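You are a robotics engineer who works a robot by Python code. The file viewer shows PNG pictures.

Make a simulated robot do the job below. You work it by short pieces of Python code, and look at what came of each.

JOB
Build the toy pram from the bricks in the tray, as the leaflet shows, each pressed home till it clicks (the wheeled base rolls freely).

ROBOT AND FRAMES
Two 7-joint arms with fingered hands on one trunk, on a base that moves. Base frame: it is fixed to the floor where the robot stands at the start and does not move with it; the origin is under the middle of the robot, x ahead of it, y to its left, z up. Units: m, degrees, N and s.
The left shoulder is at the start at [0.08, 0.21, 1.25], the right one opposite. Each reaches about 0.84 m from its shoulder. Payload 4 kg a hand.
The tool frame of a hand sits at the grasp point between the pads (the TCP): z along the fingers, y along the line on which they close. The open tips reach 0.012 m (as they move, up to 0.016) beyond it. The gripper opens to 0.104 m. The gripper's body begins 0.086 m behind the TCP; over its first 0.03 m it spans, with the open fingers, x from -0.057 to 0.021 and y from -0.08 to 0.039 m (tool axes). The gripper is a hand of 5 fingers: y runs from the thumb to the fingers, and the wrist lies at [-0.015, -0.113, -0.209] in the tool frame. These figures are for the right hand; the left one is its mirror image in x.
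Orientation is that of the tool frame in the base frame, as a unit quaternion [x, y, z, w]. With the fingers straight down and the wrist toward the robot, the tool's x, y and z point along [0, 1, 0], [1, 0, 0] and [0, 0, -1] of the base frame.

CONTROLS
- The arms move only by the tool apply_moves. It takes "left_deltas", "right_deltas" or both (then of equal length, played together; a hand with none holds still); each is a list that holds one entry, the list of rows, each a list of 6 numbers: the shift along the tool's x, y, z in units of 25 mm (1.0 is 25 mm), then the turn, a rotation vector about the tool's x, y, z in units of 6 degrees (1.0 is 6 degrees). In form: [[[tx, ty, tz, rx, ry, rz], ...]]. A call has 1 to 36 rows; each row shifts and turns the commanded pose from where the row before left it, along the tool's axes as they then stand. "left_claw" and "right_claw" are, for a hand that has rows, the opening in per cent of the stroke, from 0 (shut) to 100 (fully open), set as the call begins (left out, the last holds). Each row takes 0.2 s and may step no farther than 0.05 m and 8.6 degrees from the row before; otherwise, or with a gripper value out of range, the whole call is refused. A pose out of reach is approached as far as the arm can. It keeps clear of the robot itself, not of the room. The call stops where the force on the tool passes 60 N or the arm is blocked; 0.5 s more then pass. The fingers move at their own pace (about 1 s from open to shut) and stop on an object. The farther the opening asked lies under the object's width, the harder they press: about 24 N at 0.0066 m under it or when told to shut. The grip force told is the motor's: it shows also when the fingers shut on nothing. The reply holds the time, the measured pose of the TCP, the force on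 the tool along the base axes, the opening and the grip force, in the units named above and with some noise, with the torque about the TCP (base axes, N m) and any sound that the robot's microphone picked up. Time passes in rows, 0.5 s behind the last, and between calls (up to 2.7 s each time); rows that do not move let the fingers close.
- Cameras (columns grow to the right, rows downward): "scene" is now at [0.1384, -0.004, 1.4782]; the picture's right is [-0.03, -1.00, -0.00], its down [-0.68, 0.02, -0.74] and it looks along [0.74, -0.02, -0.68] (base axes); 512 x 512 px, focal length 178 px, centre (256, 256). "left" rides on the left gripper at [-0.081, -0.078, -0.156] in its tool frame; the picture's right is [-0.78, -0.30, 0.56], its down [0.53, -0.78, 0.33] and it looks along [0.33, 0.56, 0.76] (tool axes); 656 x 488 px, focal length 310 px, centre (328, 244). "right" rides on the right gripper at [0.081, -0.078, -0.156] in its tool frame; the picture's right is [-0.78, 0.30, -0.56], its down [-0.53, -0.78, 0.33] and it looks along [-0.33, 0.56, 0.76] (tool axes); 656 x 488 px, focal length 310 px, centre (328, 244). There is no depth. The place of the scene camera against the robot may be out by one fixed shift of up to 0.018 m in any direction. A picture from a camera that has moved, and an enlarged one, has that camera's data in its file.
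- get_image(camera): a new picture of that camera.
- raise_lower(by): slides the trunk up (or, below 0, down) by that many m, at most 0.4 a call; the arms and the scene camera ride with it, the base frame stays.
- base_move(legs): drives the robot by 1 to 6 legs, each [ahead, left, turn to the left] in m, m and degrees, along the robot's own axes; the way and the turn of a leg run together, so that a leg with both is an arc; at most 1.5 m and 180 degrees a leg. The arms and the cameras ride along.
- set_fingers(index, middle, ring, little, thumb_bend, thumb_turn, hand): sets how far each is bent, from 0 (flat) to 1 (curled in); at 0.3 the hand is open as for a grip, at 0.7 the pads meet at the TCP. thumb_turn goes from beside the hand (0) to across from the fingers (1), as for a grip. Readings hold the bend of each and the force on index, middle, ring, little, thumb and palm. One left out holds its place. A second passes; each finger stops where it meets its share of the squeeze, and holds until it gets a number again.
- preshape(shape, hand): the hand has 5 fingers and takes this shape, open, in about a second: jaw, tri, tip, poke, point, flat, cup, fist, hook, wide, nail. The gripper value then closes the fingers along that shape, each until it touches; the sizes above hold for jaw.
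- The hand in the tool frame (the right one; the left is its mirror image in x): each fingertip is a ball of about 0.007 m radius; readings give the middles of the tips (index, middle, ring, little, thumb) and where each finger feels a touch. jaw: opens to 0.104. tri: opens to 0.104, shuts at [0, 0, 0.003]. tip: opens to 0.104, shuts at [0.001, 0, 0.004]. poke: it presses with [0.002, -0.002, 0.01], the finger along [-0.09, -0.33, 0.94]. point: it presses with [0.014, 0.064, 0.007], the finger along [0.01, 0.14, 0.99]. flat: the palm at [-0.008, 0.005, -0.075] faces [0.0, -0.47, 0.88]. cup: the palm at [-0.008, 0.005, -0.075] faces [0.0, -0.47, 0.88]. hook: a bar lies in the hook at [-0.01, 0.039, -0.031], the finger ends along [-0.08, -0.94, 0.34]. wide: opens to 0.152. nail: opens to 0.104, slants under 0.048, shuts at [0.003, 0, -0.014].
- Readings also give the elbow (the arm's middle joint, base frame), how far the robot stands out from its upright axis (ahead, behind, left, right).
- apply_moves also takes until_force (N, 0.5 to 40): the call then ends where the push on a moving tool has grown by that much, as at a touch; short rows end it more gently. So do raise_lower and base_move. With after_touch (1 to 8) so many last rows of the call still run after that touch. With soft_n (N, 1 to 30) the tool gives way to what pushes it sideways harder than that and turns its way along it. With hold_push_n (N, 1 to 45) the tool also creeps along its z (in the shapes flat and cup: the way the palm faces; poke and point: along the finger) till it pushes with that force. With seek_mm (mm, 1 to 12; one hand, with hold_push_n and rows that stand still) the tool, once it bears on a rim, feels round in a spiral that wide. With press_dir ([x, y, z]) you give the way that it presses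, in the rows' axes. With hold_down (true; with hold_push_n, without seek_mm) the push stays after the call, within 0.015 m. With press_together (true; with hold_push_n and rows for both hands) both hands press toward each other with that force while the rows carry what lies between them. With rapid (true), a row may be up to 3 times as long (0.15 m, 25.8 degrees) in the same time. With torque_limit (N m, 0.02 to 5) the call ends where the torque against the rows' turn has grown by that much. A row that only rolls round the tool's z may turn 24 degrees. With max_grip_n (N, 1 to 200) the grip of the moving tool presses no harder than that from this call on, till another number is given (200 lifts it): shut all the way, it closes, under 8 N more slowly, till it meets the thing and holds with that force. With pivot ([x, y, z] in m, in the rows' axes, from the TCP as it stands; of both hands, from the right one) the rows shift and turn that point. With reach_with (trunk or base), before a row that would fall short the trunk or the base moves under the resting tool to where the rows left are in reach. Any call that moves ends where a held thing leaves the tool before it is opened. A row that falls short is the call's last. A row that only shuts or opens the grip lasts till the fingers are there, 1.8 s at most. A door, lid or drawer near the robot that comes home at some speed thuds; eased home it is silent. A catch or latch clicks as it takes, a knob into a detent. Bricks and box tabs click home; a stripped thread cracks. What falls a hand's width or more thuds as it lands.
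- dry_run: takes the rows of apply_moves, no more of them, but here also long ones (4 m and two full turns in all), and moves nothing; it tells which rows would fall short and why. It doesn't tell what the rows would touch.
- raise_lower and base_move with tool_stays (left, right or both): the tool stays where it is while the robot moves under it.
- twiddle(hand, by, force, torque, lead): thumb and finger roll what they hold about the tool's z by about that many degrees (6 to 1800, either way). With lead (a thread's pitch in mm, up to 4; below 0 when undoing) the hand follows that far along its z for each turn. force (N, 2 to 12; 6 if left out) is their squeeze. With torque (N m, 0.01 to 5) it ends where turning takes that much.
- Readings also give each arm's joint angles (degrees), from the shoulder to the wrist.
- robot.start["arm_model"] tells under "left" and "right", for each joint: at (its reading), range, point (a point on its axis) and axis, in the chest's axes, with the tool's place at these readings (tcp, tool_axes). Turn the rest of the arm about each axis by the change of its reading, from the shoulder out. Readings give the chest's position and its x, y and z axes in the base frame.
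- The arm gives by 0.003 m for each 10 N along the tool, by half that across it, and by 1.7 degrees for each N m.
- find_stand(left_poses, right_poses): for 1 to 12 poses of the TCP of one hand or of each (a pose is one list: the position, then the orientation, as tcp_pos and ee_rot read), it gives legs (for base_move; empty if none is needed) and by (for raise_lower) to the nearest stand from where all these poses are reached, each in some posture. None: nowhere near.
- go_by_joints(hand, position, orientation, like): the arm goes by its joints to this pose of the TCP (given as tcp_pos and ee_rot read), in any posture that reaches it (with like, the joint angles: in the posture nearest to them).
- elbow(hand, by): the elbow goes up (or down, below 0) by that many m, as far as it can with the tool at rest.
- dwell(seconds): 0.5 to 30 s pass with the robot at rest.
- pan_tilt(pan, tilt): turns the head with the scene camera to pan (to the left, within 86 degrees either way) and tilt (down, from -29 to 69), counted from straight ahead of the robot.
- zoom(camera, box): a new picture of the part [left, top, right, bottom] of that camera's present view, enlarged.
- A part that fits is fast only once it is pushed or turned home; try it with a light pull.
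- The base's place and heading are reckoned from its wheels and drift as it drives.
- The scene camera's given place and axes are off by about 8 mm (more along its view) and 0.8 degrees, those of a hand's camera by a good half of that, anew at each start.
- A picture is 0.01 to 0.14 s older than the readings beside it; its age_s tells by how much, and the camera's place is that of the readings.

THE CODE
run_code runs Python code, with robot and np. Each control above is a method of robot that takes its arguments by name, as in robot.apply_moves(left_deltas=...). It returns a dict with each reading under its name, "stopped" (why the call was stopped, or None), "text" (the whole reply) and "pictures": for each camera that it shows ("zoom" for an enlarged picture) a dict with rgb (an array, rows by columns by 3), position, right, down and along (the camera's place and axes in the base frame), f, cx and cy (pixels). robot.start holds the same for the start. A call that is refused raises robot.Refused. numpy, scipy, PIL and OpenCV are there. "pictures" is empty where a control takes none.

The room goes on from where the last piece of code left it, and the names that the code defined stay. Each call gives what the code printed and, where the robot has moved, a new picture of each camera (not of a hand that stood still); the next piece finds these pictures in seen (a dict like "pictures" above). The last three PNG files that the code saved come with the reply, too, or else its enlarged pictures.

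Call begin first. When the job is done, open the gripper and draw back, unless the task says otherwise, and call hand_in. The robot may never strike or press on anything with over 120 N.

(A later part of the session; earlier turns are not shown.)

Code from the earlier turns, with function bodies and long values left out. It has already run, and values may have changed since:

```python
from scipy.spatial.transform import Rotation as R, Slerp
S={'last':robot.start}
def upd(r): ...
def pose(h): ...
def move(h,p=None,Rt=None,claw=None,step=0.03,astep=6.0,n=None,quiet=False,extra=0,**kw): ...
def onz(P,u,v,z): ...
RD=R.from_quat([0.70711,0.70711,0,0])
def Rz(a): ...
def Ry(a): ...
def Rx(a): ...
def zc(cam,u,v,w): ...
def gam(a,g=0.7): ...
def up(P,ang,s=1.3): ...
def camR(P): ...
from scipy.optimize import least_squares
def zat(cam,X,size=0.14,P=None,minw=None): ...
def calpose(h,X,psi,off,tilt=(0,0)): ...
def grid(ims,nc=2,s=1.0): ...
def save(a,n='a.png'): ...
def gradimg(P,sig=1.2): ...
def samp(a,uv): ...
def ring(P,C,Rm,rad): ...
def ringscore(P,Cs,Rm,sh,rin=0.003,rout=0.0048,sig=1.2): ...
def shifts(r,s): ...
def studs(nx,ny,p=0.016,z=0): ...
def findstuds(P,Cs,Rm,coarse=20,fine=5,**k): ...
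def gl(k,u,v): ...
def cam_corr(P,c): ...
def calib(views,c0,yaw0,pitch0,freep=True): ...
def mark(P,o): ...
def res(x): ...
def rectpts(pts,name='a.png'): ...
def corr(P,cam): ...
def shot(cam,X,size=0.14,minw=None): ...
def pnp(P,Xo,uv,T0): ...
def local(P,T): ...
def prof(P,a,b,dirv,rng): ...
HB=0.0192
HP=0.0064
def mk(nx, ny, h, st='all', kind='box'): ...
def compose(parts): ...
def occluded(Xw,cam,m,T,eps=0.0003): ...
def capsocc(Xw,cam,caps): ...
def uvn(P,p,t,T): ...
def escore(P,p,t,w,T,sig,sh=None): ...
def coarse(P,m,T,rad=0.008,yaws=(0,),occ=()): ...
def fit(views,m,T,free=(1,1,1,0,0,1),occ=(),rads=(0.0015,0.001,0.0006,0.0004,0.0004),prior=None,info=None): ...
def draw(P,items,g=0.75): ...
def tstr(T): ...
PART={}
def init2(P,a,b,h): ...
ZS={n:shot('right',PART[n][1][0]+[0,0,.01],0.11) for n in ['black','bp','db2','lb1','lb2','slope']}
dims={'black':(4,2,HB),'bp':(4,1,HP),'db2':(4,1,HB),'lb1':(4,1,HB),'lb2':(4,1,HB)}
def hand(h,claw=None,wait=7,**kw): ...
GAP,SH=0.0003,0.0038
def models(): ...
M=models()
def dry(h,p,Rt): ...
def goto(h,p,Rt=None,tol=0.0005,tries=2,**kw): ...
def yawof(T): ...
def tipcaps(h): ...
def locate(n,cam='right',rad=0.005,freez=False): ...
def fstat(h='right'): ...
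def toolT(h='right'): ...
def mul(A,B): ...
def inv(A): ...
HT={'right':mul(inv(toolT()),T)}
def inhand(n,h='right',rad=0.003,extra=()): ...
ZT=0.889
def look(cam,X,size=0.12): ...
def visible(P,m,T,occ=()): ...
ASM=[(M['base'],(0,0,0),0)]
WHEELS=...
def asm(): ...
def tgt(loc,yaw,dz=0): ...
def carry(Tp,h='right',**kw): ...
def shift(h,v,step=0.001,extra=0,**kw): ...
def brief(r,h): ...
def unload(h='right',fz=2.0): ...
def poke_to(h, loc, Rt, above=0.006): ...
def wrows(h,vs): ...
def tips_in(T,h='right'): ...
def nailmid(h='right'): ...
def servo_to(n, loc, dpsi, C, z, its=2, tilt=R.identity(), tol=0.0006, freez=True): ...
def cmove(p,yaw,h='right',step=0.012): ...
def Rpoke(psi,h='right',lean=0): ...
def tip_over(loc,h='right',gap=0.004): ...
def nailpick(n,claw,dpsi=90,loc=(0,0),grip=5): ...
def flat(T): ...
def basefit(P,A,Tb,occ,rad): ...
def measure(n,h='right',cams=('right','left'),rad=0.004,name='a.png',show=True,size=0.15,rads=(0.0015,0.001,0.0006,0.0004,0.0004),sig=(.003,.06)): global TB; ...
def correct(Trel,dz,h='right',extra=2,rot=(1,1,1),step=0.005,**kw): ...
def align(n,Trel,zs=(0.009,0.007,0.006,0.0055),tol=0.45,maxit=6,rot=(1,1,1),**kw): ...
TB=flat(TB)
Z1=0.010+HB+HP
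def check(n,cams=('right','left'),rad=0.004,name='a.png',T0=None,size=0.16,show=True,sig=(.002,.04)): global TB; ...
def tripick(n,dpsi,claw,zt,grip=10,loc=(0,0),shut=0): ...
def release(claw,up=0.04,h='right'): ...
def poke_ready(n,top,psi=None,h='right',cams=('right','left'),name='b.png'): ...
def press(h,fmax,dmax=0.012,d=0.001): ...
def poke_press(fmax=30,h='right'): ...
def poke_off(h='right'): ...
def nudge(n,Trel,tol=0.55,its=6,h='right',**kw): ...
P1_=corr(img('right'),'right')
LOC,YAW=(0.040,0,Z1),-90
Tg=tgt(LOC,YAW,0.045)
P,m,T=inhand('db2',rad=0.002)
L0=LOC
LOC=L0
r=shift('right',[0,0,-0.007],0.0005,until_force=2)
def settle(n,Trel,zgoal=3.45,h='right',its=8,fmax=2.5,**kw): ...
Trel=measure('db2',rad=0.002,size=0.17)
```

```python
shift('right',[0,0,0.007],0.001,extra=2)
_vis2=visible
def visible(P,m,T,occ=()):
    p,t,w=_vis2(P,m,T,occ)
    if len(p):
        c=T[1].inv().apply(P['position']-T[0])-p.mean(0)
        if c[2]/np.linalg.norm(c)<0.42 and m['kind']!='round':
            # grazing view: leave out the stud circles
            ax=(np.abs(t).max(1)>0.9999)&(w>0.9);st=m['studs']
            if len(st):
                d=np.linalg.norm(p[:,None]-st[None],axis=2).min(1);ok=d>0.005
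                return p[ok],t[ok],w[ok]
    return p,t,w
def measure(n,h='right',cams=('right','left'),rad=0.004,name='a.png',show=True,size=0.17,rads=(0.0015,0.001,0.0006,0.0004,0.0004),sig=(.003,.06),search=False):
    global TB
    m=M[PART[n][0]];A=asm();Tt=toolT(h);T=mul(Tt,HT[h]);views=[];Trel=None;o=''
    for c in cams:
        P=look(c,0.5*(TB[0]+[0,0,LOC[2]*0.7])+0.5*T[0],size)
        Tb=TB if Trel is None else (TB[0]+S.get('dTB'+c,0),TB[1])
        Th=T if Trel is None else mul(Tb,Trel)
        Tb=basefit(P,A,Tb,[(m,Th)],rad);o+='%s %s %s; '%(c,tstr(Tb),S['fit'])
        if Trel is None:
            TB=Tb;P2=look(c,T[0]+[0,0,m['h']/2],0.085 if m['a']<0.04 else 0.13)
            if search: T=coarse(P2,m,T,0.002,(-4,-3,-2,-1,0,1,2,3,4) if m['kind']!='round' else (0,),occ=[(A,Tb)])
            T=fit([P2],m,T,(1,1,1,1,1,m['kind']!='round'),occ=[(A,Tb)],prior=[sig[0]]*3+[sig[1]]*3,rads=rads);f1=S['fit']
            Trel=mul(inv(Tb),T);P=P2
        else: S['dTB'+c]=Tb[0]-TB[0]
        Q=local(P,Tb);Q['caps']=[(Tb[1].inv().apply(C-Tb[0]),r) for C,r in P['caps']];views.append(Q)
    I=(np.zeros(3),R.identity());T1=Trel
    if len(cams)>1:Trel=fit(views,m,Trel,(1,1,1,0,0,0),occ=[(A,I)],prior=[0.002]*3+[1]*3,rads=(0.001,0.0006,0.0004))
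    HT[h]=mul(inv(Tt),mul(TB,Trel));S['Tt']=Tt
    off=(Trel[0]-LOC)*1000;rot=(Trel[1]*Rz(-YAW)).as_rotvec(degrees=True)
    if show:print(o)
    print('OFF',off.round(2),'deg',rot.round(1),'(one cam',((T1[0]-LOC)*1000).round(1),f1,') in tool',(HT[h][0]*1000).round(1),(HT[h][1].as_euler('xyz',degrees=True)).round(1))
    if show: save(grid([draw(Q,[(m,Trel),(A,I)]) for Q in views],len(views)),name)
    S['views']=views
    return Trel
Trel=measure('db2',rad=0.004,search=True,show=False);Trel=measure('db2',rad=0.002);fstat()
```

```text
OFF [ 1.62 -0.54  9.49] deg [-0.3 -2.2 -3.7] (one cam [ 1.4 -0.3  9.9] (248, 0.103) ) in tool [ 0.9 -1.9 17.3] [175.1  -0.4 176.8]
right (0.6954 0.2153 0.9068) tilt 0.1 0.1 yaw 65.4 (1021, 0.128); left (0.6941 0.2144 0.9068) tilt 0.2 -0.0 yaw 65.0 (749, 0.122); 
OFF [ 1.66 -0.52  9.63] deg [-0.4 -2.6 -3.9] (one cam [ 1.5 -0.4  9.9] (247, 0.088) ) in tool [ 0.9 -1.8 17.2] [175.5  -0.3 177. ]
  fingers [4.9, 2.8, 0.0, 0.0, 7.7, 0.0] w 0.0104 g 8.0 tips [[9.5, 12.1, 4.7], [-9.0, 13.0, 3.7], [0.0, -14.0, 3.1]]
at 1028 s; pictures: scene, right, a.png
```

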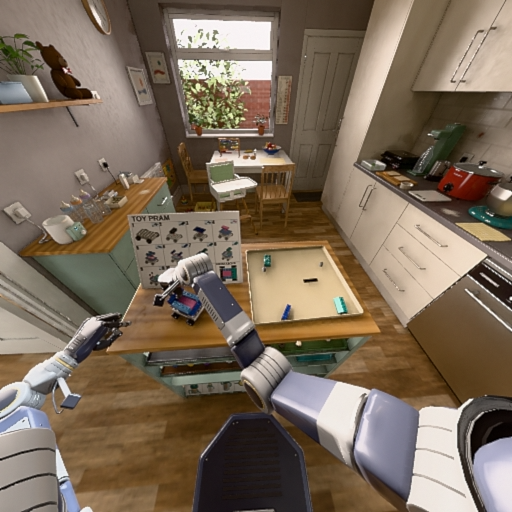

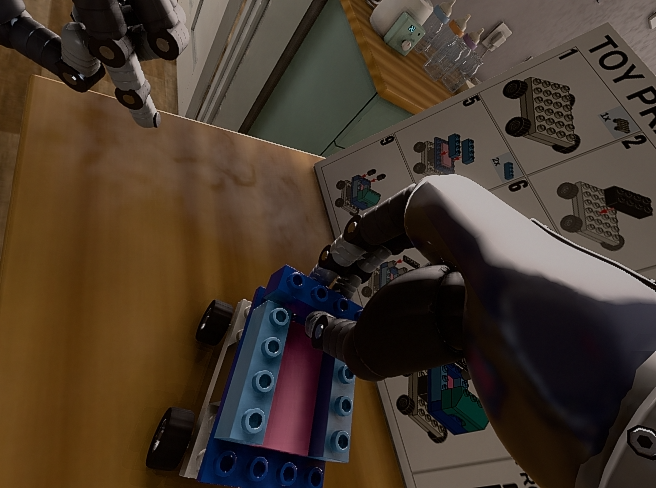

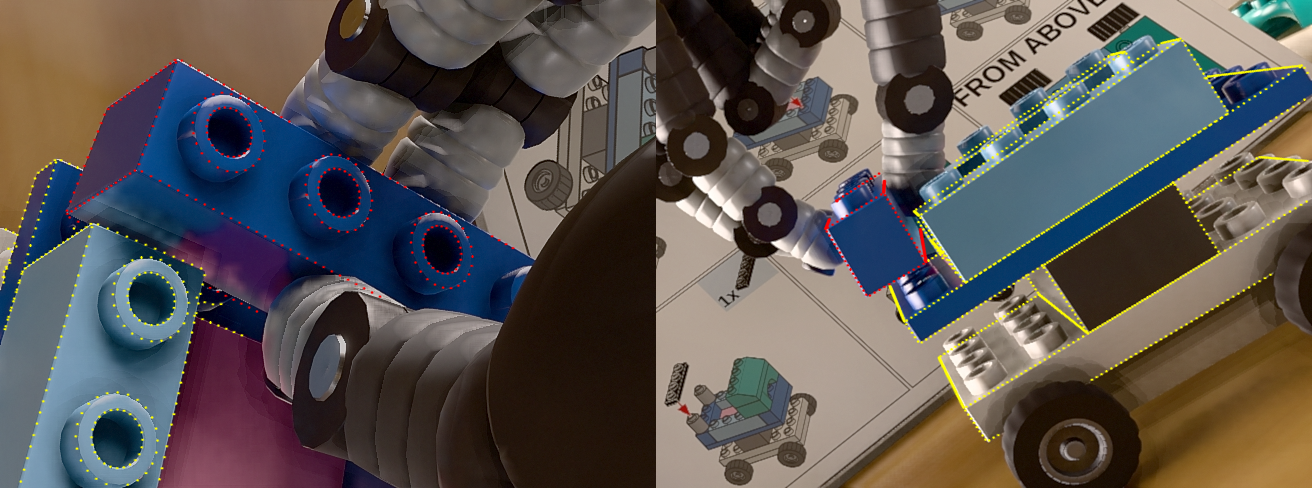

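```python
LOC=(L0[0]+0.0015,L0[1],L0[2])
for z in (0.009,0.008):
    correct(Trel,z);Trel=measure('db2',rad=0.002,show=False)
LOC=L0
Trel=align('db2',Trel,zs=(0.007,0.006,0.0055),maxit=3,tol=0.6)
Trel=nudge('db2',Trel,tol=0.6,its=3)
Trel=measure('db2',rad=0.002)
```

```text
OFF [ 0.19 -0.61  9.52] deg [ 0.1 -0.7 -0.5] (one cam [-0.1 -0.4 10. ] (247, 0.092) ) in tool [ 0.9 -2.  17.1] [175.4  -0.4 176.7]
OFF [0.72 0.25 7.71] deg [-0.1 -1.4  0.2] (one cam [0.7 0.3 7.7] (250, 0.089) ) in tool [ 0.9 -1.4 17.3] [176.8  -0.3 176.6]
OFF [-0.12 -0.37  7.44] deg [-0.  -0.2  0.1] (one cam [-0.2 -0.3  7.6] (242, 0.091) ) in tool [ 0.9 -1.4 17.3] [176.7  -0.3 176.6]
OFF [0.1  0.87 5.97] deg [-0.   0.3 -0.1] (one cam [-0.2  1.   6.4] (254, 0.096) ) in tool [ 0.9 -1.7 17.2] [176.2  -0.3 176.8]
OFF [-0.86 -0.32  4.75] deg [-0.   1.9  0.2] (one cam [-1.2 -0.1  5.3] (242, 0.086) ) in tool [ 0.8 -2.2 17.2] [174.6  -0.3 176.6]
OFF [-0.79 -0.19  4.79] deg [0.  1.9 0.2] (one cam [-1.2  0.1  5.5] (236, 0.085) ) in tool [ 0.8 -2.2 17.3] [174.5  -0.4 176.5]
OFF [0.14 0.19 4.98] deg [0.  2.1 0.2] (one cam [-0.2  0.4  5.5] (241, 0.078) ) in tool [ 0.8 -2.3 17.2] [174.4  -0.4 176.5]
right (0.6946 0.2150 0.9074) tilt 0.1 0.1 yaw 65.5 (1042, 0.068); left (0.6946 0.2142 0.9068) tilt 0.2 -0.0 yaw 65.0 (703, 0.13); 
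OFF [0.15 0.19 5.  ] deg [0.  2.1 0.1] (one cam [-0.2  0.4  5.6] (242, 0.086) ) in tool [ 0.8 -2.3 17.1] [174.4  -0.3 176.6]
at 1034 s; pictures: scene, right, a.png
```

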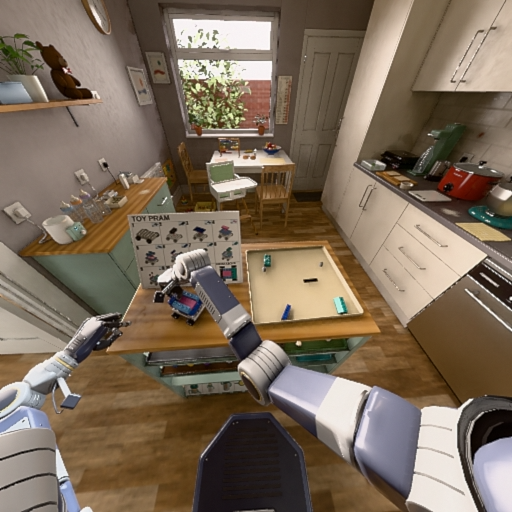

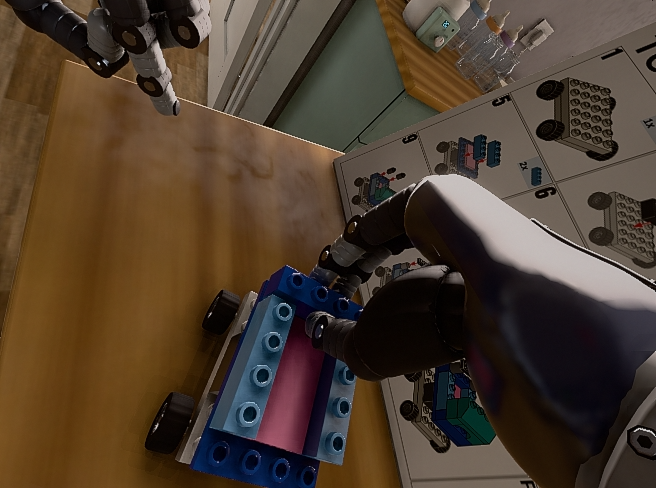

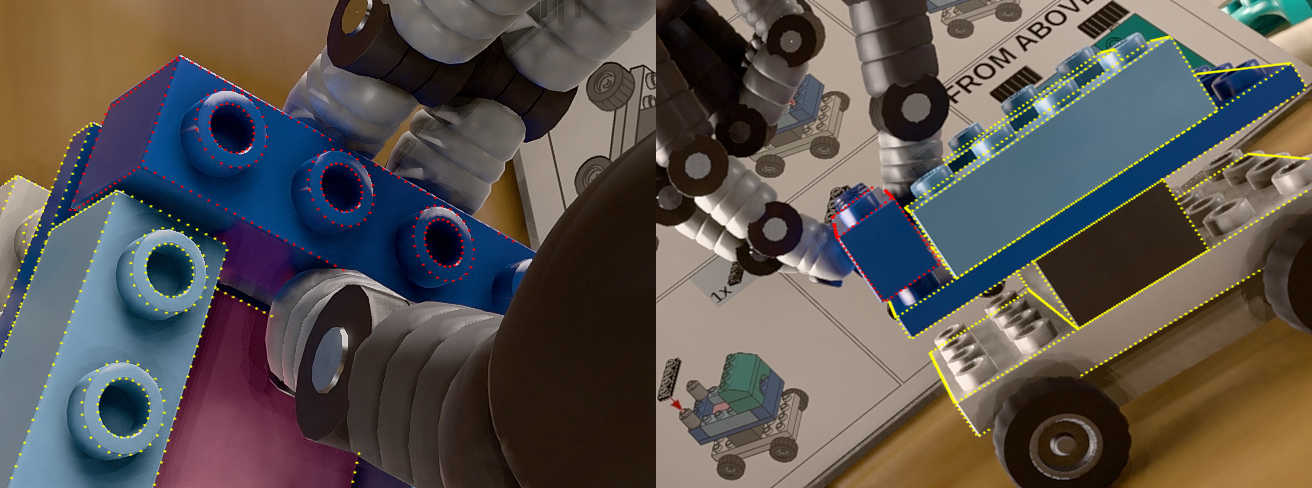

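```python
def settle(n,Trel,zgoal=3.5,h='right',its=8,fmax=2.5,**kw):
    for i in range(its):
        off=(Trel[0]-LOC)*1000
        if off[2]<zgoal or S['last'][h+'_ft_force'][2]>fmax or np.abs(off[:2]).max()>1.6:break
        shift(h,TB[1].apply(np.r_[-off[:2]*0.0004,-0.0007]),0.001,extra=3)
        Trel=measure(n,h=h,rad=0.002,show=False,**kw);print('   F',S['last'][h+'_ft_force'],'base tilt',TB[1].as_euler('xyz',degrees=True)[:2].round(1))
    return Trel
Trel=settle('db2',Trel)
Trel=measure('db2',rad=0.002)
```

```text
OFF [0.16 0.2  4.84] deg [0.2 2.1 0.3] (one cam [-0.2  0.5  5.4] (242, 0.079) ) in tool [ 0.8 -2.3 17.2] [174.3  -0.5 176.5]
   F [0.2, -0.1, -0.8] base tilt [0.1 0.2]
OFF [-0.36  0.04  4.95] deg [-0.3  2.3  0.1] (one cam [-0.5  0.1  5.2] (232, 0.084) ) in tool [ 1.  -2.5 16.7] [174.2  -0.  176.6]
   F [-0.5, 0.2, 0.3] base tilt [0.1 0.1]
OFF [-0.16 -0.11  4.68] deg [-0.4  2.5  0.1] (one cam [-0.5  0.1  5.2] (231, 0.087) ) in tool [ 0.8 -2.4 16.8] [173.9   0.1 176.6]
   F [-0.6, 0.9, 2.0] base tilt [0.1 0.1]
OFF [-0.1  -0.16  4.51] deg [-0.4  2.9  0. ] (one cam [-0.5  0.1  5.1] (228, 0.081) ) in tool [ 0.8 -2.5 16.7] [173.5   0.  176.7]
   F [0.0, 0.3, 3.4] base tilt [0.  0.1]
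right (0.6959 0.2138 0.9066) tilt 0.0 0.1 yaw 65.4 (1034, 0.052); left (0.6941 0.2139 0.9068) tilt 0.2 -0.0 yaw 64.9 (692, 0.125); 
OFF [-0.07 -0.18  4.47] deg [-0.4  2.9  0. ] (one cam [-0.5  0.1  5.2] (226, 0.082) ) in tool [ 0.7 -2.4 16.7] [173.5   0.  176.7]
at 1037 s; pictures: scene, a.png
```

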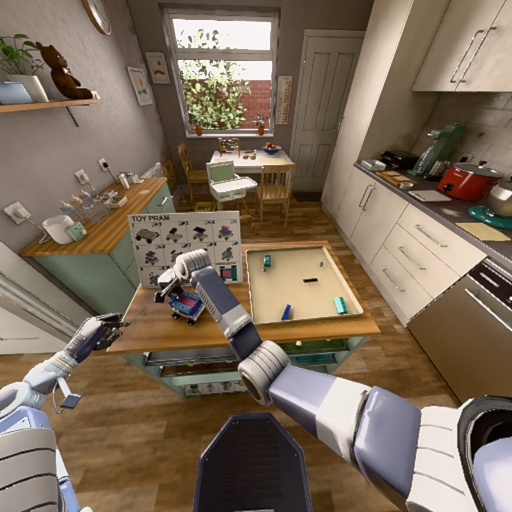

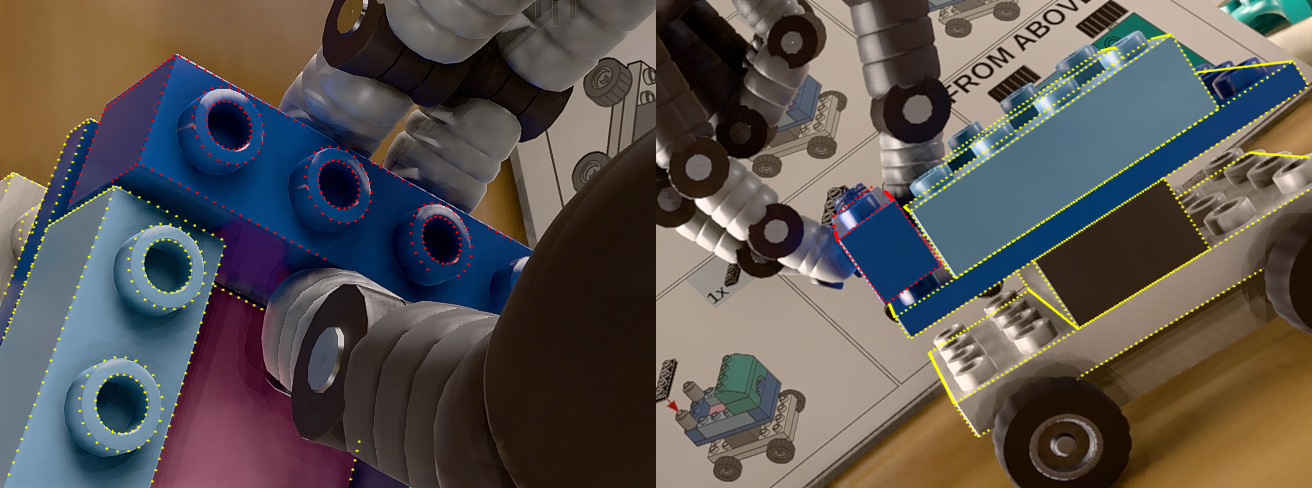

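```python
print([l for l in S['last']['text'].split('\n') if l.startswith('right') and ('touch' in l or 'feel' in l or 'finger f' in l or 'moment' in l)])
print(tips_in(TB))
X=TB[0]+TB[1].apply([0.036,0.032,Z1+0.012])
P=shot('left',X,0.05,minw=60);P2_=shot('scene',X,0.1)
save(grid([gam(P['rgb'],.6),gam(P2_['rgb'],.7)]))
```

```text
['right_moment: [-0.05, 0.02, 0.02]', 'right_finger forces: [5.2, 2.9, 0.0, 0.1, 8.2, 0.0]', 'right_touch: [[0.0082, 0.0072, 0.0044], [-0.0084, 0.0075, 0.0049], -, -, [0.0, -0.0075, 0.0035]]']
[[ 54.1   7.8  53. ]
 [ 53.9 -10.7  54.1]
 [ 28.5  -0.5  53.4]]
at 1037 s; pictures: a.png
```

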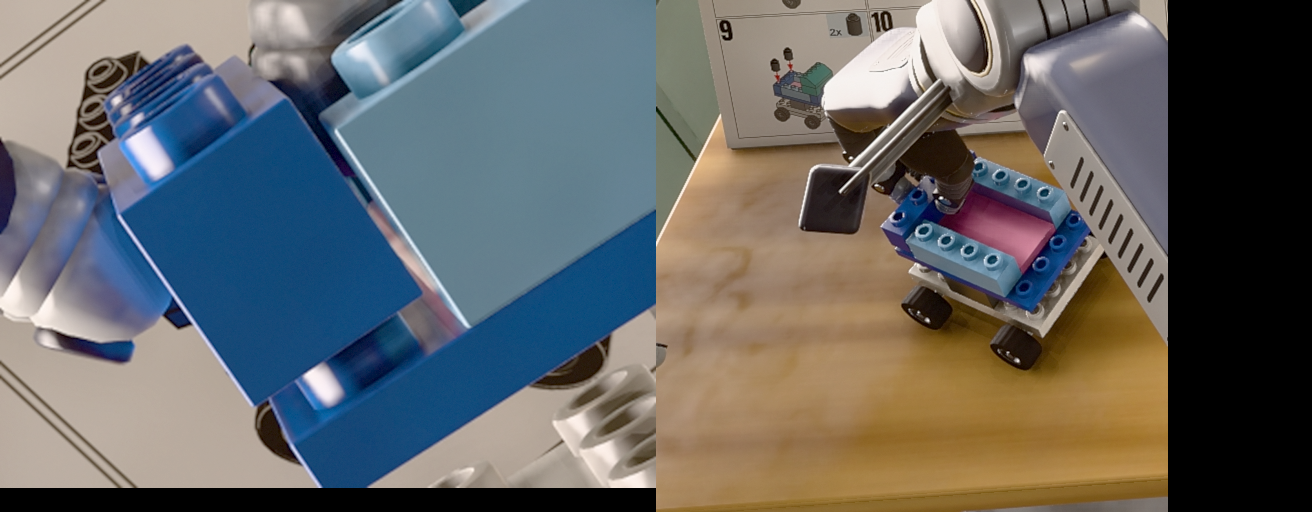

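```python
T0s={'black':(np.array([0.7784,-0.3075,0.888]),Rz(-100.9)),'db2':(np.array([0.7153,-0.2515,0.8878]),Rz(-42.2)),'lb1':(np.array([0.8347,-0.1316,0.888]),Rz(20)),'lb2':(np.array([0.7076,-0.3093,0.888]),Rz(0.4))}
for SH in (0.0036,0.004,0.0044):
  for GAP in (0.0002,0.0004):
    o=[];sc=[]
    for n,T0 in T0s.items():
        m=mk(*dims[n]);T=fit([ZS[n]],m,T0);sc.append(escore(ZS[n],*visible(ZS[n],m,T),T,0.8)[0]);z=T[0][2]
        T=fit([ZS[n]],m,T,(1,1,1,1,1,1));o.append('%.4f/%.1f'%(z,T[1].as_euler('xyz',degrees=True)[0]))
    print(SH,GAP,np.round(sc,2),round(np.mean(sc),3),o)
```

```text
0.0036 0.0002 [3.95 3.4  3.53 4.65] 3.884 ['0.8881/-0.3', '0.8873/-0.6', '0.8864/-0.7', '0.8873/-0.5']
0.0036 0.0004 [3.92 3.51 3.66 4.21] 3.825 ['0.8890/-0.9', '0.8886/-0.6', '0.8900/-0.2', '0.8887/-0.2']
0.004 0.0002 [4.2  3.53 1.59 4.67] 3.493 ['0.8865/-0.2', '0.8869/-0.4', '0.8906/-0.5', '0.8870/-0.5']
0.004 0.0004 [4.27 3.74 3.86 4.22] 4.022 ['0.8880/-0.2', '0.8884/-0.6', '0.8888/-0.3', '0.8886/-0.3']
0.0044 0.0002 [4.2  3.64 2.   4.61] 3.613 ['0.8857/0.0', '0.8866/-0.1', '0.8847/-0.4', '0.8868/-0.5']
0.0044 0.0004 [4.3  3.87 2.99 4.13] 3.822 ['0.8873/0.1', '0.8883/-0.3', '0.8899/-0.3', '0.8884/-0.4']
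at 1037 s; pictures: none, as the robot has not moved
```

```python
SH,GAP=0.0042,0.00035
Mold=M;M=models();key={id(v):k for k,v in Mold.items()};ASM=[(M[key[id(m)]],t,y) for m,t,y in ASM]
def measure(n,h='right',cams=('right','left'),rad=0.004,name='a.png',show=True,size=0.17,rads=(0.0015,0.001,0.0006,0.0004,0.0004),sig=(.003,.06),search=False):
    global TB
    m=M[PART[n][0]];A=asm();Tt=toolT(h);T=mul(Tt,HT[h]);views=[];Trel=None;o='';rd=m['kind']=='round'
    for c in cams:
        P=look(c,0.5*(TB[0]+[0,0,LOC[2]*0.7])+0.5*T[0],size)
        Tb=TB if Trel is None else (TB[0]+S.get('dTB'+c,0),TB[1])
        Th=T if Trel is None else mul(Tb,Trel)
        Tb=basefit(P,A,Tb,[(m,Th)],rad);o+='%s %s %s; '%(c,tstr(Tb),S['fit'])
        P2=look(c,Th[0]+[0,0,m['h']/2-0.004],0.085 if m['a']<0.04 else 0.13)
        Tb=fit([P,P2],A,Tb,(1,1,1,0,0,0),occ=[(m,Th)],rads=(0.0004,0.0003),prior=[.001]*3+[1]*3)
        if Trel is None:
            TB=Tb
            if search: T=coarse(P2,m,T,0.002,(-4,-3,-2,-1,0,1,2,3,4) if not rd else (0,),occ=[(A,Tb)])
            T=fit([P2],m,T,(1,1,1,1,1,not rd),occ=[(A,Tb)],prior=[sig[0]]*3+[sig[1]]*3,rads=rads);f1=S['fit']
            Trel=mul(inv(Tb),T)
        else: S['dTB'+c]=Tb[0]-TB[0]
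        Q=local(P2,Tb);Q['caps']=[(Tb[1].inv().apply(C-Tb[0]),r) for C,r in P['caps']];views.append(Q)
    I=(np.zeros(3),R.identity());T1=Trel
    if len(cams)>1:
        Trel=fit(views,m,Trel,(1,1,1,0,0,0),occ=[(A,I)],prior=[0.002]*3+[1]*3,rads=(0.0012,0.0007))
        Trel=fit(views,m,Trel,(1,1,1,1,1,0),occ=[(A,I)],prior=[0.003]*3+[.1]*3,rads=(0.001,0.0006,0.0004,0.0004))
    HT[h]=mul(inv(Tt),mul(TB,Trel));S['Tt']=Tt
    off=(Trel[0]-LOC)*1000;rot=(Trel[1]*Rz(-YAW)).as_rotvec(degrees=True)
    if show:print(o)
    print('OFF',off.round(2),'deg',rot.round(1),'(one cam',((T1[0]-LOC)*1000).round(1),') in tool',(HT[h][0]*1000).round(1),(HT[h][1].as_euler('xyz',degrees=True)).round(1))
    if show: save(grid([draw(Q,[(m,Trel),(A,I)]) for Q in views],len(views)),name)
    S['views']=views
    return Trel
Trel=measure('db2',rad=0.002,show=False);Trel=measure('db2',rad=0.002)
```

```text
OFF [ 0.31 -0.05  4.29] deg [-0.1  1.7  0.2] (one cam [ 0.8 -0.3  3.7] ) in tool [ 1.  -2.1 16.8] [174.8  -0.2 176.4]
right (0.6959 0.2138 0.9066) tilt 0.0 -0.0 yaw 65.5 (1021, 0.049); left (0.6934 0.2142 0.9069) tilt 0.2 0.0 yaw 65.0 (711, 0.12); 
OFF [ 0.29 -0.06  4.27] deg [-0.1  1.8  0.1] (one cam [ 0.8 -0.3  3.7] ) in tool [ 1.  -2.1 16.8] [174.8  -0.2 176.5]
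at 1037 s; pictures: a.png
```

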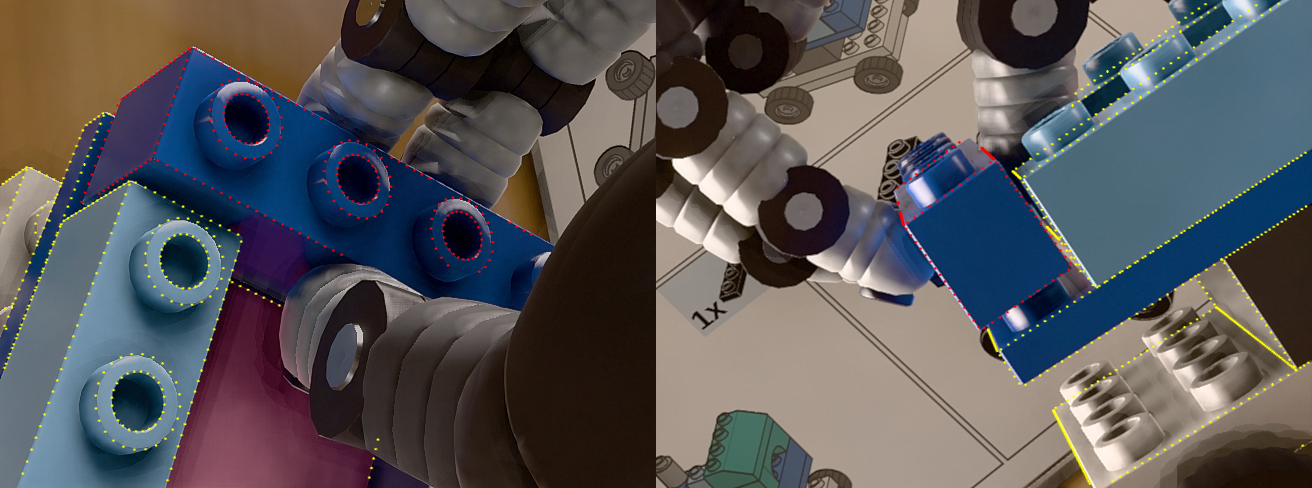

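```python
shift('right',[0,0,0.004],0.001,extra=2);Trel=measure('db2',rad=0.002,show=False)
LOC=(L0[0]-0.0003,L0[1],L0[2]);Trel=nudge('db2',Trel,tol=0.35,its=4)
Trel=settle('db2',Trel);LOC=L0
Trel=measure('db2',rad=0.002,show=False)
X=TB[0]+TB[1].apply([0.036,0.032,Z1+0.012])
save(gam(shot('left',X,0.05,minw=60)['rgb'],.6))
```

```text
OFF [2.01 0.4  6.78] deg [ 0.1 -0.7  0.2] (one cam [2.1 0.2 6.2] ) in tool [ 1.  -1.2 17.4] [177.4  -0.4 176.5]
OFF [ 1.04 -0.22  6.89] deg [ 0.1 -0.8  0.2] (one cam [ 1.  -0.4  6.4] ) in tool [ 1.  -1.2 17.4] [177.4  -0.5 176.5]
OFF [0.95 0.04 6.6 ] deg [ 0.  -0.8  0.2] (one cam [ 0.9 -0.1  6. ] ) in tool [ 0.9 -1.2 17.3] [177.4  -0.3 176.4]
OFF [ 0.97 -0.05  6.6 ] deg [ 0.2 -0.7  0.2] (one cam [ 1.  -0.2  6.1] ) in tool [ 0.9 -1.2 17.4] [177.4  -0.5 176.4]
OFF [-0.42 -0.35  6.73] deg [0.1 0.6 0.2] (one cam [-0.1 -0.5  6.4] ) in tool [ 1.  -1.9 17.3] [176.   -0.5 176.5]
OFF [-0.32  0.51  5.75] deg [0.1 0.8 0.3] (one cam [0.  0.4 5.5] ) in tool [ 0.9 -1.9 17.4] [175.8  -0.4 176.4]
   F [-0.1, -0.6, -0.2] base tilt [0.1 0.1]
OFF [ 0.11 -0.39  4.77] deg [0.3 0.7 0.3] (one cam [ 0.5 -0.6  4.4] ) in tool [ 1.  -1.9 17.4] [175.9  -0.6 176.4]
   F [-0.2, -0.3, 0.6] base tilt [ 0.1 -0. ]
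OFF [0.09 0.17 4.57] deg [0.1 0.7 0.3] (one cam [0.5 0.  4.2] ) in tool [ 1.  -1.8 17.3] [175.9  -0.4 176.4]
   F [-0.6, 0.2, -0.3] base tilt [ 0.1 -0. ]
OFF [-0.26  0.12  3.93] deg [ 0.1  0.7 -0. ] (one cam [ 0.1 -0.   3.6] ) in tool [ 1.  -1.9 17.3] [175.9  -0.4 176.7]
   F [-0.8, 0.1, 0.6] base tilt [0.1 0. ]
OFF [-0.22  0.12  3.7 ] deg [-0.1  0.6 -0.1] (one cam [ 0.  -0.   3.5] ) in tool [ 1.  -1.8 17.2] [175.9  -0.3 176.7]
   F [-1.4, 0.7, 1.7] base tilt [0.1 0. ]
OFF [-0.21  0.06  3.47] deg [-0.1 -0.4 -0. ] (one cam [ 0.  -0.1  3.3] ) in tool [ 0.8 -2.2 17.2] [177.   -0.2 176.8]
   F [1.3, 0.8, 3.0] base tilt [0.1 0. ]
OFF [-0.52  0.16  3.52] deg [ 0.  -0.4  0. ] (one cam [-0.2 -0.1  3.2] ) in tool [ 0.9 -2.3 17.2] [177.   -0.4 176.7]
at 1048 s; pictures: scene, a.png
```

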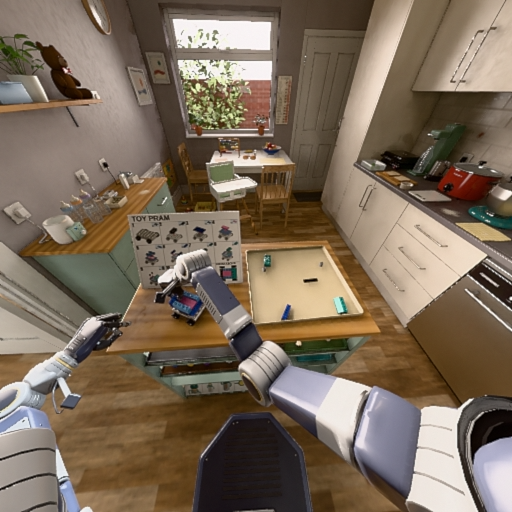

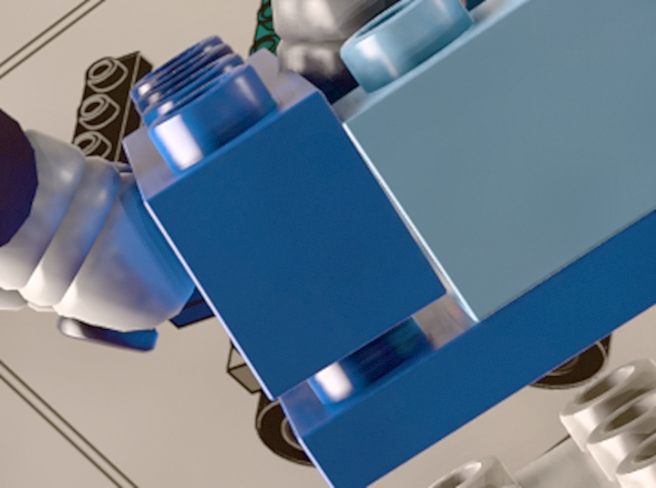

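```python
def pram_tilt(cam='left'):
    P=look(cam,TB[0]+[0,0,0.025],0.17);A=asm();Tb=S.get('Tl',(TB[0]+S.get('dTB'+cam,0),TB[1]))
    Tb=fit([P],A,Tb,(1,1,1,1,1,1),rads=(0.002,0.0015,0.001,0.0005),prior=[.01]*3+[.2]*3);S['Tl']=Tb;S['Pl']=P
    return Tb[1].as_euler('xyz',degrees=True)
S.pop('Tl',None)
for i in range(8):
    r=shift('right',[0,0,-0.001],0.0005,extra=2);e=pram_tilt()
    print(r['right_ft_force'],e.round(1),[l for l in r['text'].split('\n') if 'heard' in l])
    if abs(e[1])>1.0 or r['right_ft_force'][2]>10:break
save(draw(S['Pl'],[(asm(),S['Tl'])]))
```

```text
[-0.1, 0.1, 4.1] [ 0.3 -0.  65.1] []
[-0.4, 0.7, 5.4] [ 0.3 -0.  65.1] []
[-1.1, 0.0, 5.9] [ 0.3  0.4 65.1] []
[-0.2, -0.1, 6.6] [ 0.3  0.6 65. ] []
[-1.3, -0.2, 6.9] [ 0.3  1.3 65. ] []
at 1052 s; pictures: scene, a.png
```

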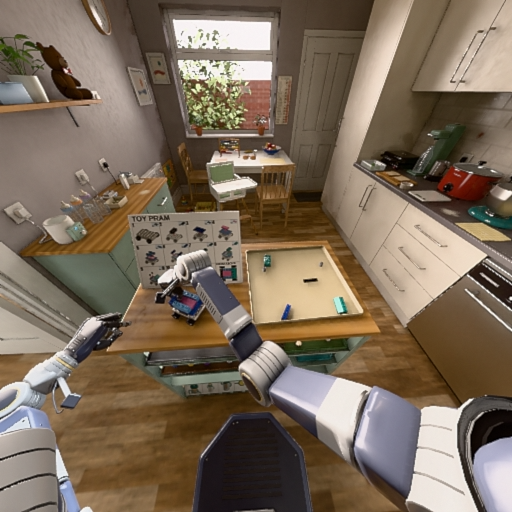

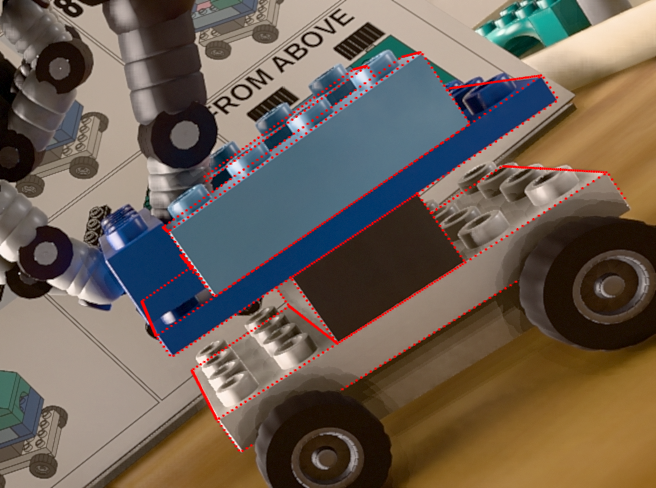

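```python
shift('right',[0,0,0.004],0.001,extra=2);unload('right',1.5);hand('right',22,wait=7);shift('right',[0,0,0.05],0.005,extra=1)
Trel=check('db2',rad=0.005,T0=(np.array(LOC)+[0,0,0.003],Rz(YAW)),name='b.png')
upd(robot.preshape(shape='poke',hand='right'));hand('right',None,wait=8,max_grip_n=12)
RpR=Rpoke(yawof(TB)-5);RpL=Rpoke(-95,'left')
XR=TB[0]+TB[1].apply([-0.02,0,Z1+HP]);XL=TB[0]+TB[1].apply([0.04,0,Z1+HB])
print(dry('right',XR+[0,0,0.06],RpR));goto('right',XR+[0,0,0.06],RpR)
print(dry('left',XL+[0,0.03,0.06],RpL));print(S['last']['left_joint angles'],S['last']['left_elbow'])
```

```text
right t 1055.0 pos [0.7134, 0.2503, 0.9635] F [0.2, 0.9, -0.2] w 0.0095 g 8.2 stop: 
right (0.6938 0.2141 0.9073) tilt 0.1 0.1 yaw 65.3 (1374, 0.126); left (0.6931 0.2138 0.9069) tilt 0.2 0.0 yaw 64.9 (735, 0.117); 
OFF mm [-0.58 -0.    3.32] deg [-0.2 -0.   0.2] (334, 0.118)
every row is in reach
left hand would fall short: row 6, 7, 8 (row 6: joint 1, 2 at its end (1 is at the shoulder); short by 0.005 m and 2.0 degrees; another posture of the arm reaches the last pose; with reach_with the robot looks for a place from which the rows are in reach)
[-51.3, -20.0, 100.6, 89.3, 103.5, -74.1, -85.8] [0.2144, 0.2787, 0.9689]
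at 1066 s; pictures: scene, right, b.png
```

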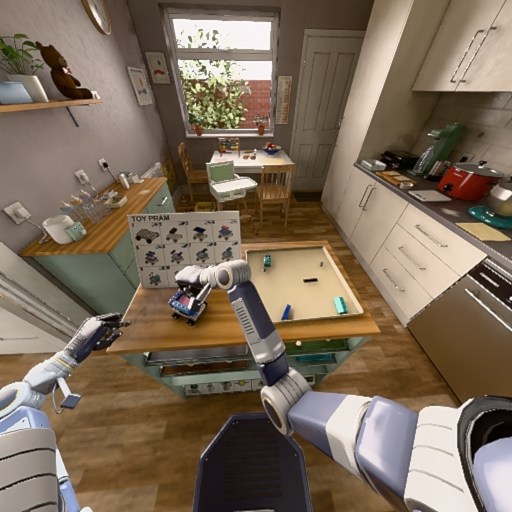

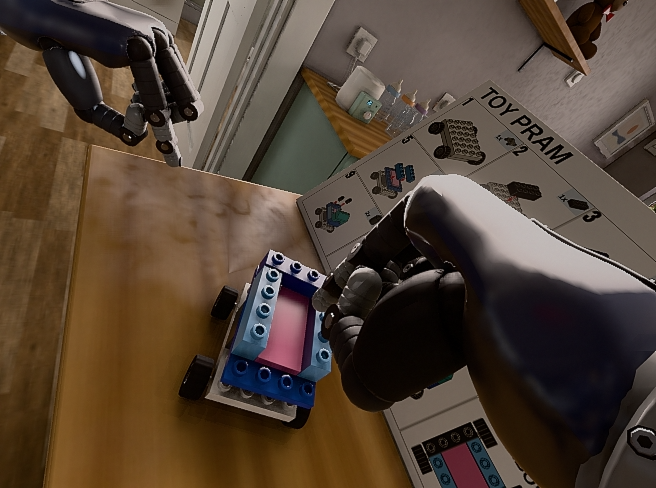

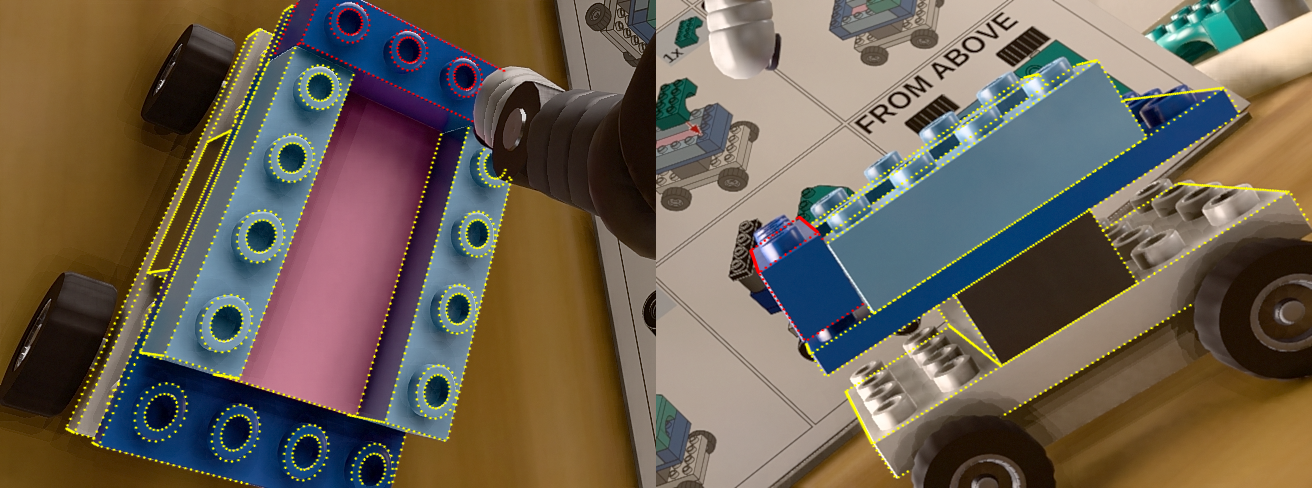

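```python
Rf=Rz(-50)*Ry(-25)*RD
print(dry('left',[0.55,0.50,1.06],Rf))
move('left',[0.56,0.47,1.03],Rz(-35)*Ry(-40)*RD)
print(S['last']['left_joint angles'])
try:
    r=upd(robot.go_by_joints(hand='left',position=[0.55,0.48,1.08],orientation=list(map(float,Rf.as_quat())),like=[70,50,-40,95,60,-85,-30]));brief(r,'left')
    print(r['left_joint angles'],r['left_elbow'])
except robot.Refused as e: print('refused',e)
print(dry('left',XL+[0,0.03,0.06],RpL))
```

```text
every row is in reach
left t 1067.2 pos [0.5597, 0.47, 1.0293] F [0.2, 0.5, 0.5] w 0.0 g 0.0 stop: 
[-64.0, -47.6, 114.5, 81.5, 119.3, -87.0, -77.4]
refused it found no way there; nothing moved
left hand would fall short: row 6, 7 (row 6: joint 1, 2 at its end (1 is at the shoulder); short by 0.033 m and 9.0 degrees; another posture of the arm reaches the last pose; with reach_with the robot looks for a place from which the rows are in reach)
at 1067 s; pictures: scene, left
```

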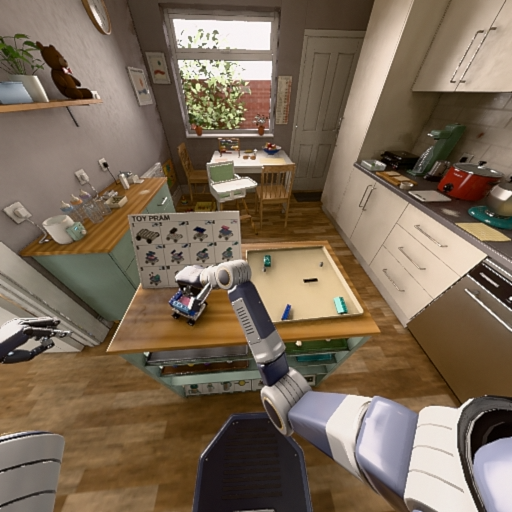

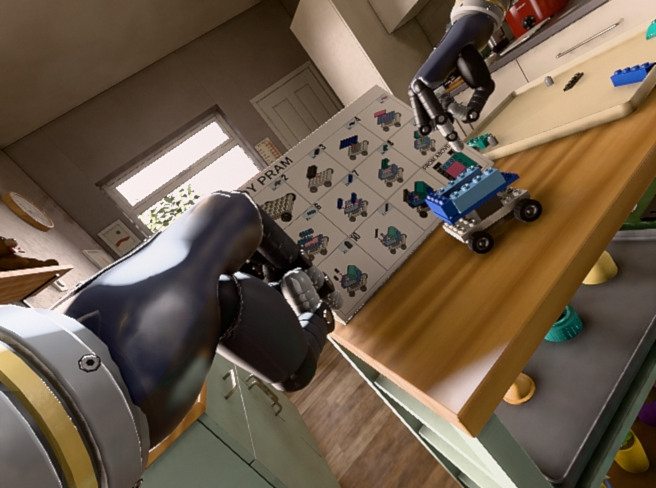

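```python
def FK(h,q):
    a=robot.start['arm_model'][h];pts=np.array(a['point'],float);ax=np.array(a['axis'],float);tcp=np.array(a['tcp'],float);Rt=R.from_matrix(np.array(a['tool_axes']).T)
    for i in range(7):
        Q=R.from_rotvec(ax[i]/np.linalg.norm(ax[i])*np.radians(q[i]-a['at'][i]));c=pts[i].copy()
        pts[i+1:]=Q.apply(pts[i+1:]-c)+c if i<6 else pts[i+1:];
        if i<6: ax[i+1:]=Q.apply(ax[i+1:])
        tcp=Q.apply(tcp-c)+c;Rt=Q*Rt
    C=np.array(S['last']['chest position']);Rc=R.from_matrix(np.array(S['last']['chest axes']).T)
    return Rc.apply(tcp)+C,Rc*Rt,Rc.apply(pts)+C
def IK(h,p,Rt,q0,w=0.0002):
    rg=np.array(robot.start['arm_model'][h]['range'])
    def f(q):
        a,b,_=FK(h,q);return np.r_[a-p,(b*Rt.inv()).as_rotvec()*0.2,(q-q0)*w*0.05]
    s=least_squares(f,np.clip(q0,rg[:,0]+1,rg[:,1]-1),bounds=(rg[:,0],rg[:,1]));return s.x,np.linalg.norm(s.fun[:6])
qa=np.array(S['last']['left_joint angles']);print(FK('left',qa)[0],pose('left')[0])
qd,e=IK('left',np.array([0.55,0.48,1.08]),Rf,np.array([70,50,-40,95,60,-85,-30.]));print(qd,e)
qb=np.array([-45,-8,100,100,100,-60,-70.]);qc=np.array([70,8,-15,100,90,-60,-70.])
path=[qa+(qb-qa)*s for s in (0.5,1)]+[qb+(qc-qb)*s for s in (0.33,0.67,1)]+[qc+(qd-qc)*s for s in (0.5,1)]
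for q in path:
    p,Rr,pts=FK('left',q);print(q.round(),'tcp',p.round(2),'elb',pts[3].round(2),'wr',pts[5].round(2),'cam',(p+Rr.apply([-.081,-.078,-.156])).round(2))
```

```text
[0.5569 0.47   1.0308] [0.5597 0.47   1.0293]
[  89.9575   52.3736  -31.3627   75.8668   99.3083 -114.9992  -67.415 ] 2.9131763924507133e-06
[-54. -28. 107.  91. 110. -74. -74.] tcp [0.6  0.43 1.  ] elb [0.2  0.31 0.98] wr [0.39 0.53 1.05] cam [0.42 0.42 1.05]
[-45.  -8. 100. 100. 100. -60. -70.] tcp [0.66 0.4  1.03] elb [0.25 0.23 0.95] wr [0.43 0.46 1.03] cam [0.48 0.35 1.06]
[ -7.  -3.  62. 100.  97. -60. -70.] tcp [0.67 0.39 1.02] elb [0.27 0.2  0.95] wr [0.44 0.44 1.02] cam [0.49 0.34 1.05]
[ 32.   3.  23. 100.  93. -60. -70.] tcp [0.69 0.39 1.05] elb [0.29 0.2  0.95] wr [0.46 0.44 1.04] cam [0.51 0.34 1.06]
[ 70.   8. -15. 100.  90. -60. -70.] tcp [0.69 0.42 1.06] elb [0.3  0.23 0.95] wr [0.46 0.46 1.06] cam [0.51 0.36 1.07]
[ 80.  30. -23.  88.  95. -87. -69.] tcp [0.66 0.43 1.07] elb [0.31 0.35 0.98] wr [0.47 0.56 1.13] cam [0.47 0.44 1.11]
[  90.   52.  -31.   76.   99. -115.  -67.] tcp [0.55 0.48 1.08] elb [0.28 0.44 1.05] wr [0.44 0.64 1.22] cam [0.4  0.53 1.19]
at 1067 s; pictures: none, as the robot has not moved
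```

```python
def hop(h,q):
    p,Rr,_=FK(h,q)
    r=upd(robot.go_by_joints(hand=h,position=list(map(float,p)),orientation=list(map(float,Rr.as_quat())),like=list(map(float,q))))
    print(r[h+'_joint angles'],r[h+'_tcp_pos'],r['stopped']);return r
qe,e=IK('left',np.array([0.68,0.38,1.05]),Rz(-70)*Ry(-25)*RD,np.array([60,45,-30,70,70,-85,-40.]));print(qe,e)
try:
    for q in path[:5]+[(qc+qe)/2,qe]:
        if hop('left',q)['stopped']:break
except robot.Refused as e: print('refused',e)
print(dry('left',XL+[0,0.0,0.01],RpL))
```

```text
[  60.0054   53.8146  -26.0476   63.2741   90.2254 -112.8286  -75.793 ] 2.0924552499014417e-06
[-50.9, -35.3, 97.0, 91.0, 118.3, -66.7, -76.9] [0.6021, 0.4268, 0.9959] None
[-43.7, -9.5, 98.0, 100.1, 101.7, -59.2, -70.1] [0.6618, 0.4046, 1.0311] None
[-9.1, -2.9, 64.5, 100.2, 96.7, -60.6, -69.5] [0.6731, 0.3871, 1.0204] None
[24.4, 2.9, 31.4, 100.1, 93.2, -61.0, -69.9] [0.6933, 0.3924, 1.0458] None
[67.1, 7.9, -11.2, 100.3, 89.5, -61.0, -69.6] [0.6946, 0.4185, 1.0587] None
[65.2, 30.7, -20.1, 82.1, 90.1, -86.8, -72.6] [0.7174, 0.3712, 1.036] None
[68.2, 57.9, -42.5, 64.0, 102.5, -105.6, -76.6] [0.6802, 0.3804, 1.0512] None
every row is in reach
at 1078 s; pictures: scene, left
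```

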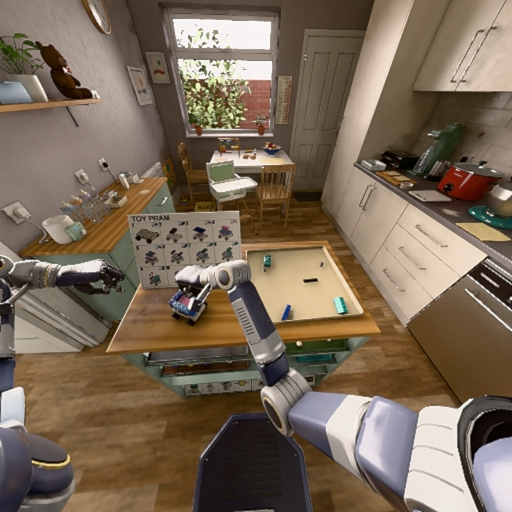

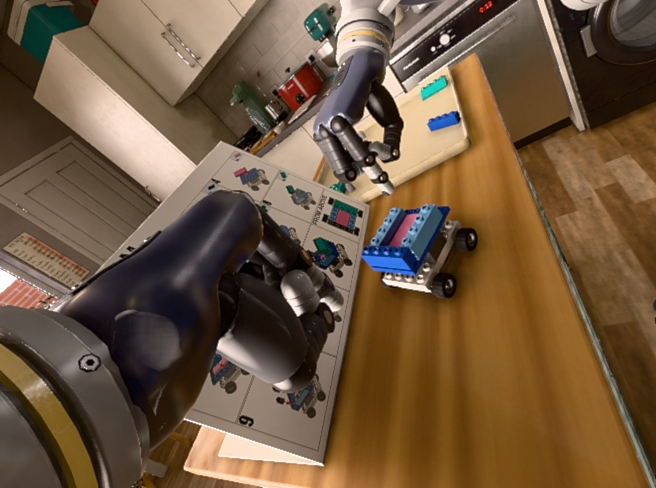

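```python
def seeTB(cam,extra=(),rad=0.004):
    A=compose(ASM+list(extra));A['boxes']+=WHEELS
    P=look(cam,TB[0]+[0,0,0.035],0.16);Tb=basefit(P,A,(TB[0]+(S.get('dTB'+cam,0) if cam!='right' else 0),TB[1]),[],rad);S['P'+cam]=P;S['A']=A
    return Tb
def tip_over(loc,h='right',gap=0.004,Tb=None):
    Tb=TB if Tb is None else Tb
    Tt=toolT(h);tp=Tt[0]+Tt[1].apply(S['last'][h+'_fingertips'][0])
    e=Tb[0]+Tb[1].apply(loc)+[0,0,0.007+gap]-tp;return shift(h,e,0.003,extra=2)
EX=[(M['b14'],np.array(LOC)+[0,0,0.0033],YAW)]
TB=seeTB('right',EX);tip_over((-0.02,0,Z1+HP),gap=0.022);TB=seeTB('right',EX);tip_over((-0.02,0,Z1+HP),gap=0.005)
r=shift('right',[0,0,-0.012],0.001,until_force=2.5)
r=hand('right',None,wait=6,hold_push_n=5,hold_down=True);brief(r,'right');TB=seeTB('right',EX);print(tips_in(TB)[0])
top=np.array([0.04,0,Z1+HB+0.0033]);XL=TB[0]+TB[1].apply(top)
r=move('left',XL+[0,0.04,0.05],RpL,step=0.015,astep=4,until_force=5)
r=move('left',XL+[0,0.0,0.035],RpL,step=0.01,until_force=5)
Tl=seeTB('left',EX,0.006);S['dTBleft']=Tl[0]-TB[0];print(tstr(Tl),tips_in(Tl,'left')[0])
tip_over(top,'left',0.010,Tl);Tl=seeTB('left',EX);TB=seeTB('right',EX);print(tips_in(Tl,'left')[0],S['last']['right_ft_force'])
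save(grid([draw(S['Pright'],[(S['A'],TB)]),draw(S['Pleft'],[(S['A'],Tl)])]))
```

```text
right t 1086.0 pos [0.6896, 0.1927, 0.9579] F [0.3, 0.1, 5.9] w 0.0 g 0.0 stop: 
[-18.6  -0.5  48.8]
left t 1090.7 pos [0.712, 0.2894, 1.0158] F [0.4, -1.2, 0.0] w 0.0 g 0.1 stop: 
left t 1092.9 pos [0.7131, 0.2512, 0.9995] F [-0.6, 0.4, -0.9] w 0.0 g 0.0 stop: 
(0.6942 0.2126 0.9067) tilt 0.3 -0.3 yaw 65.3 [40.6  1.4 89.5]
[41.9 -0.6 75.7] [-0.9, 0.9, 4.4]
at 1097 s; pictures: scene, right, left, a.png
```

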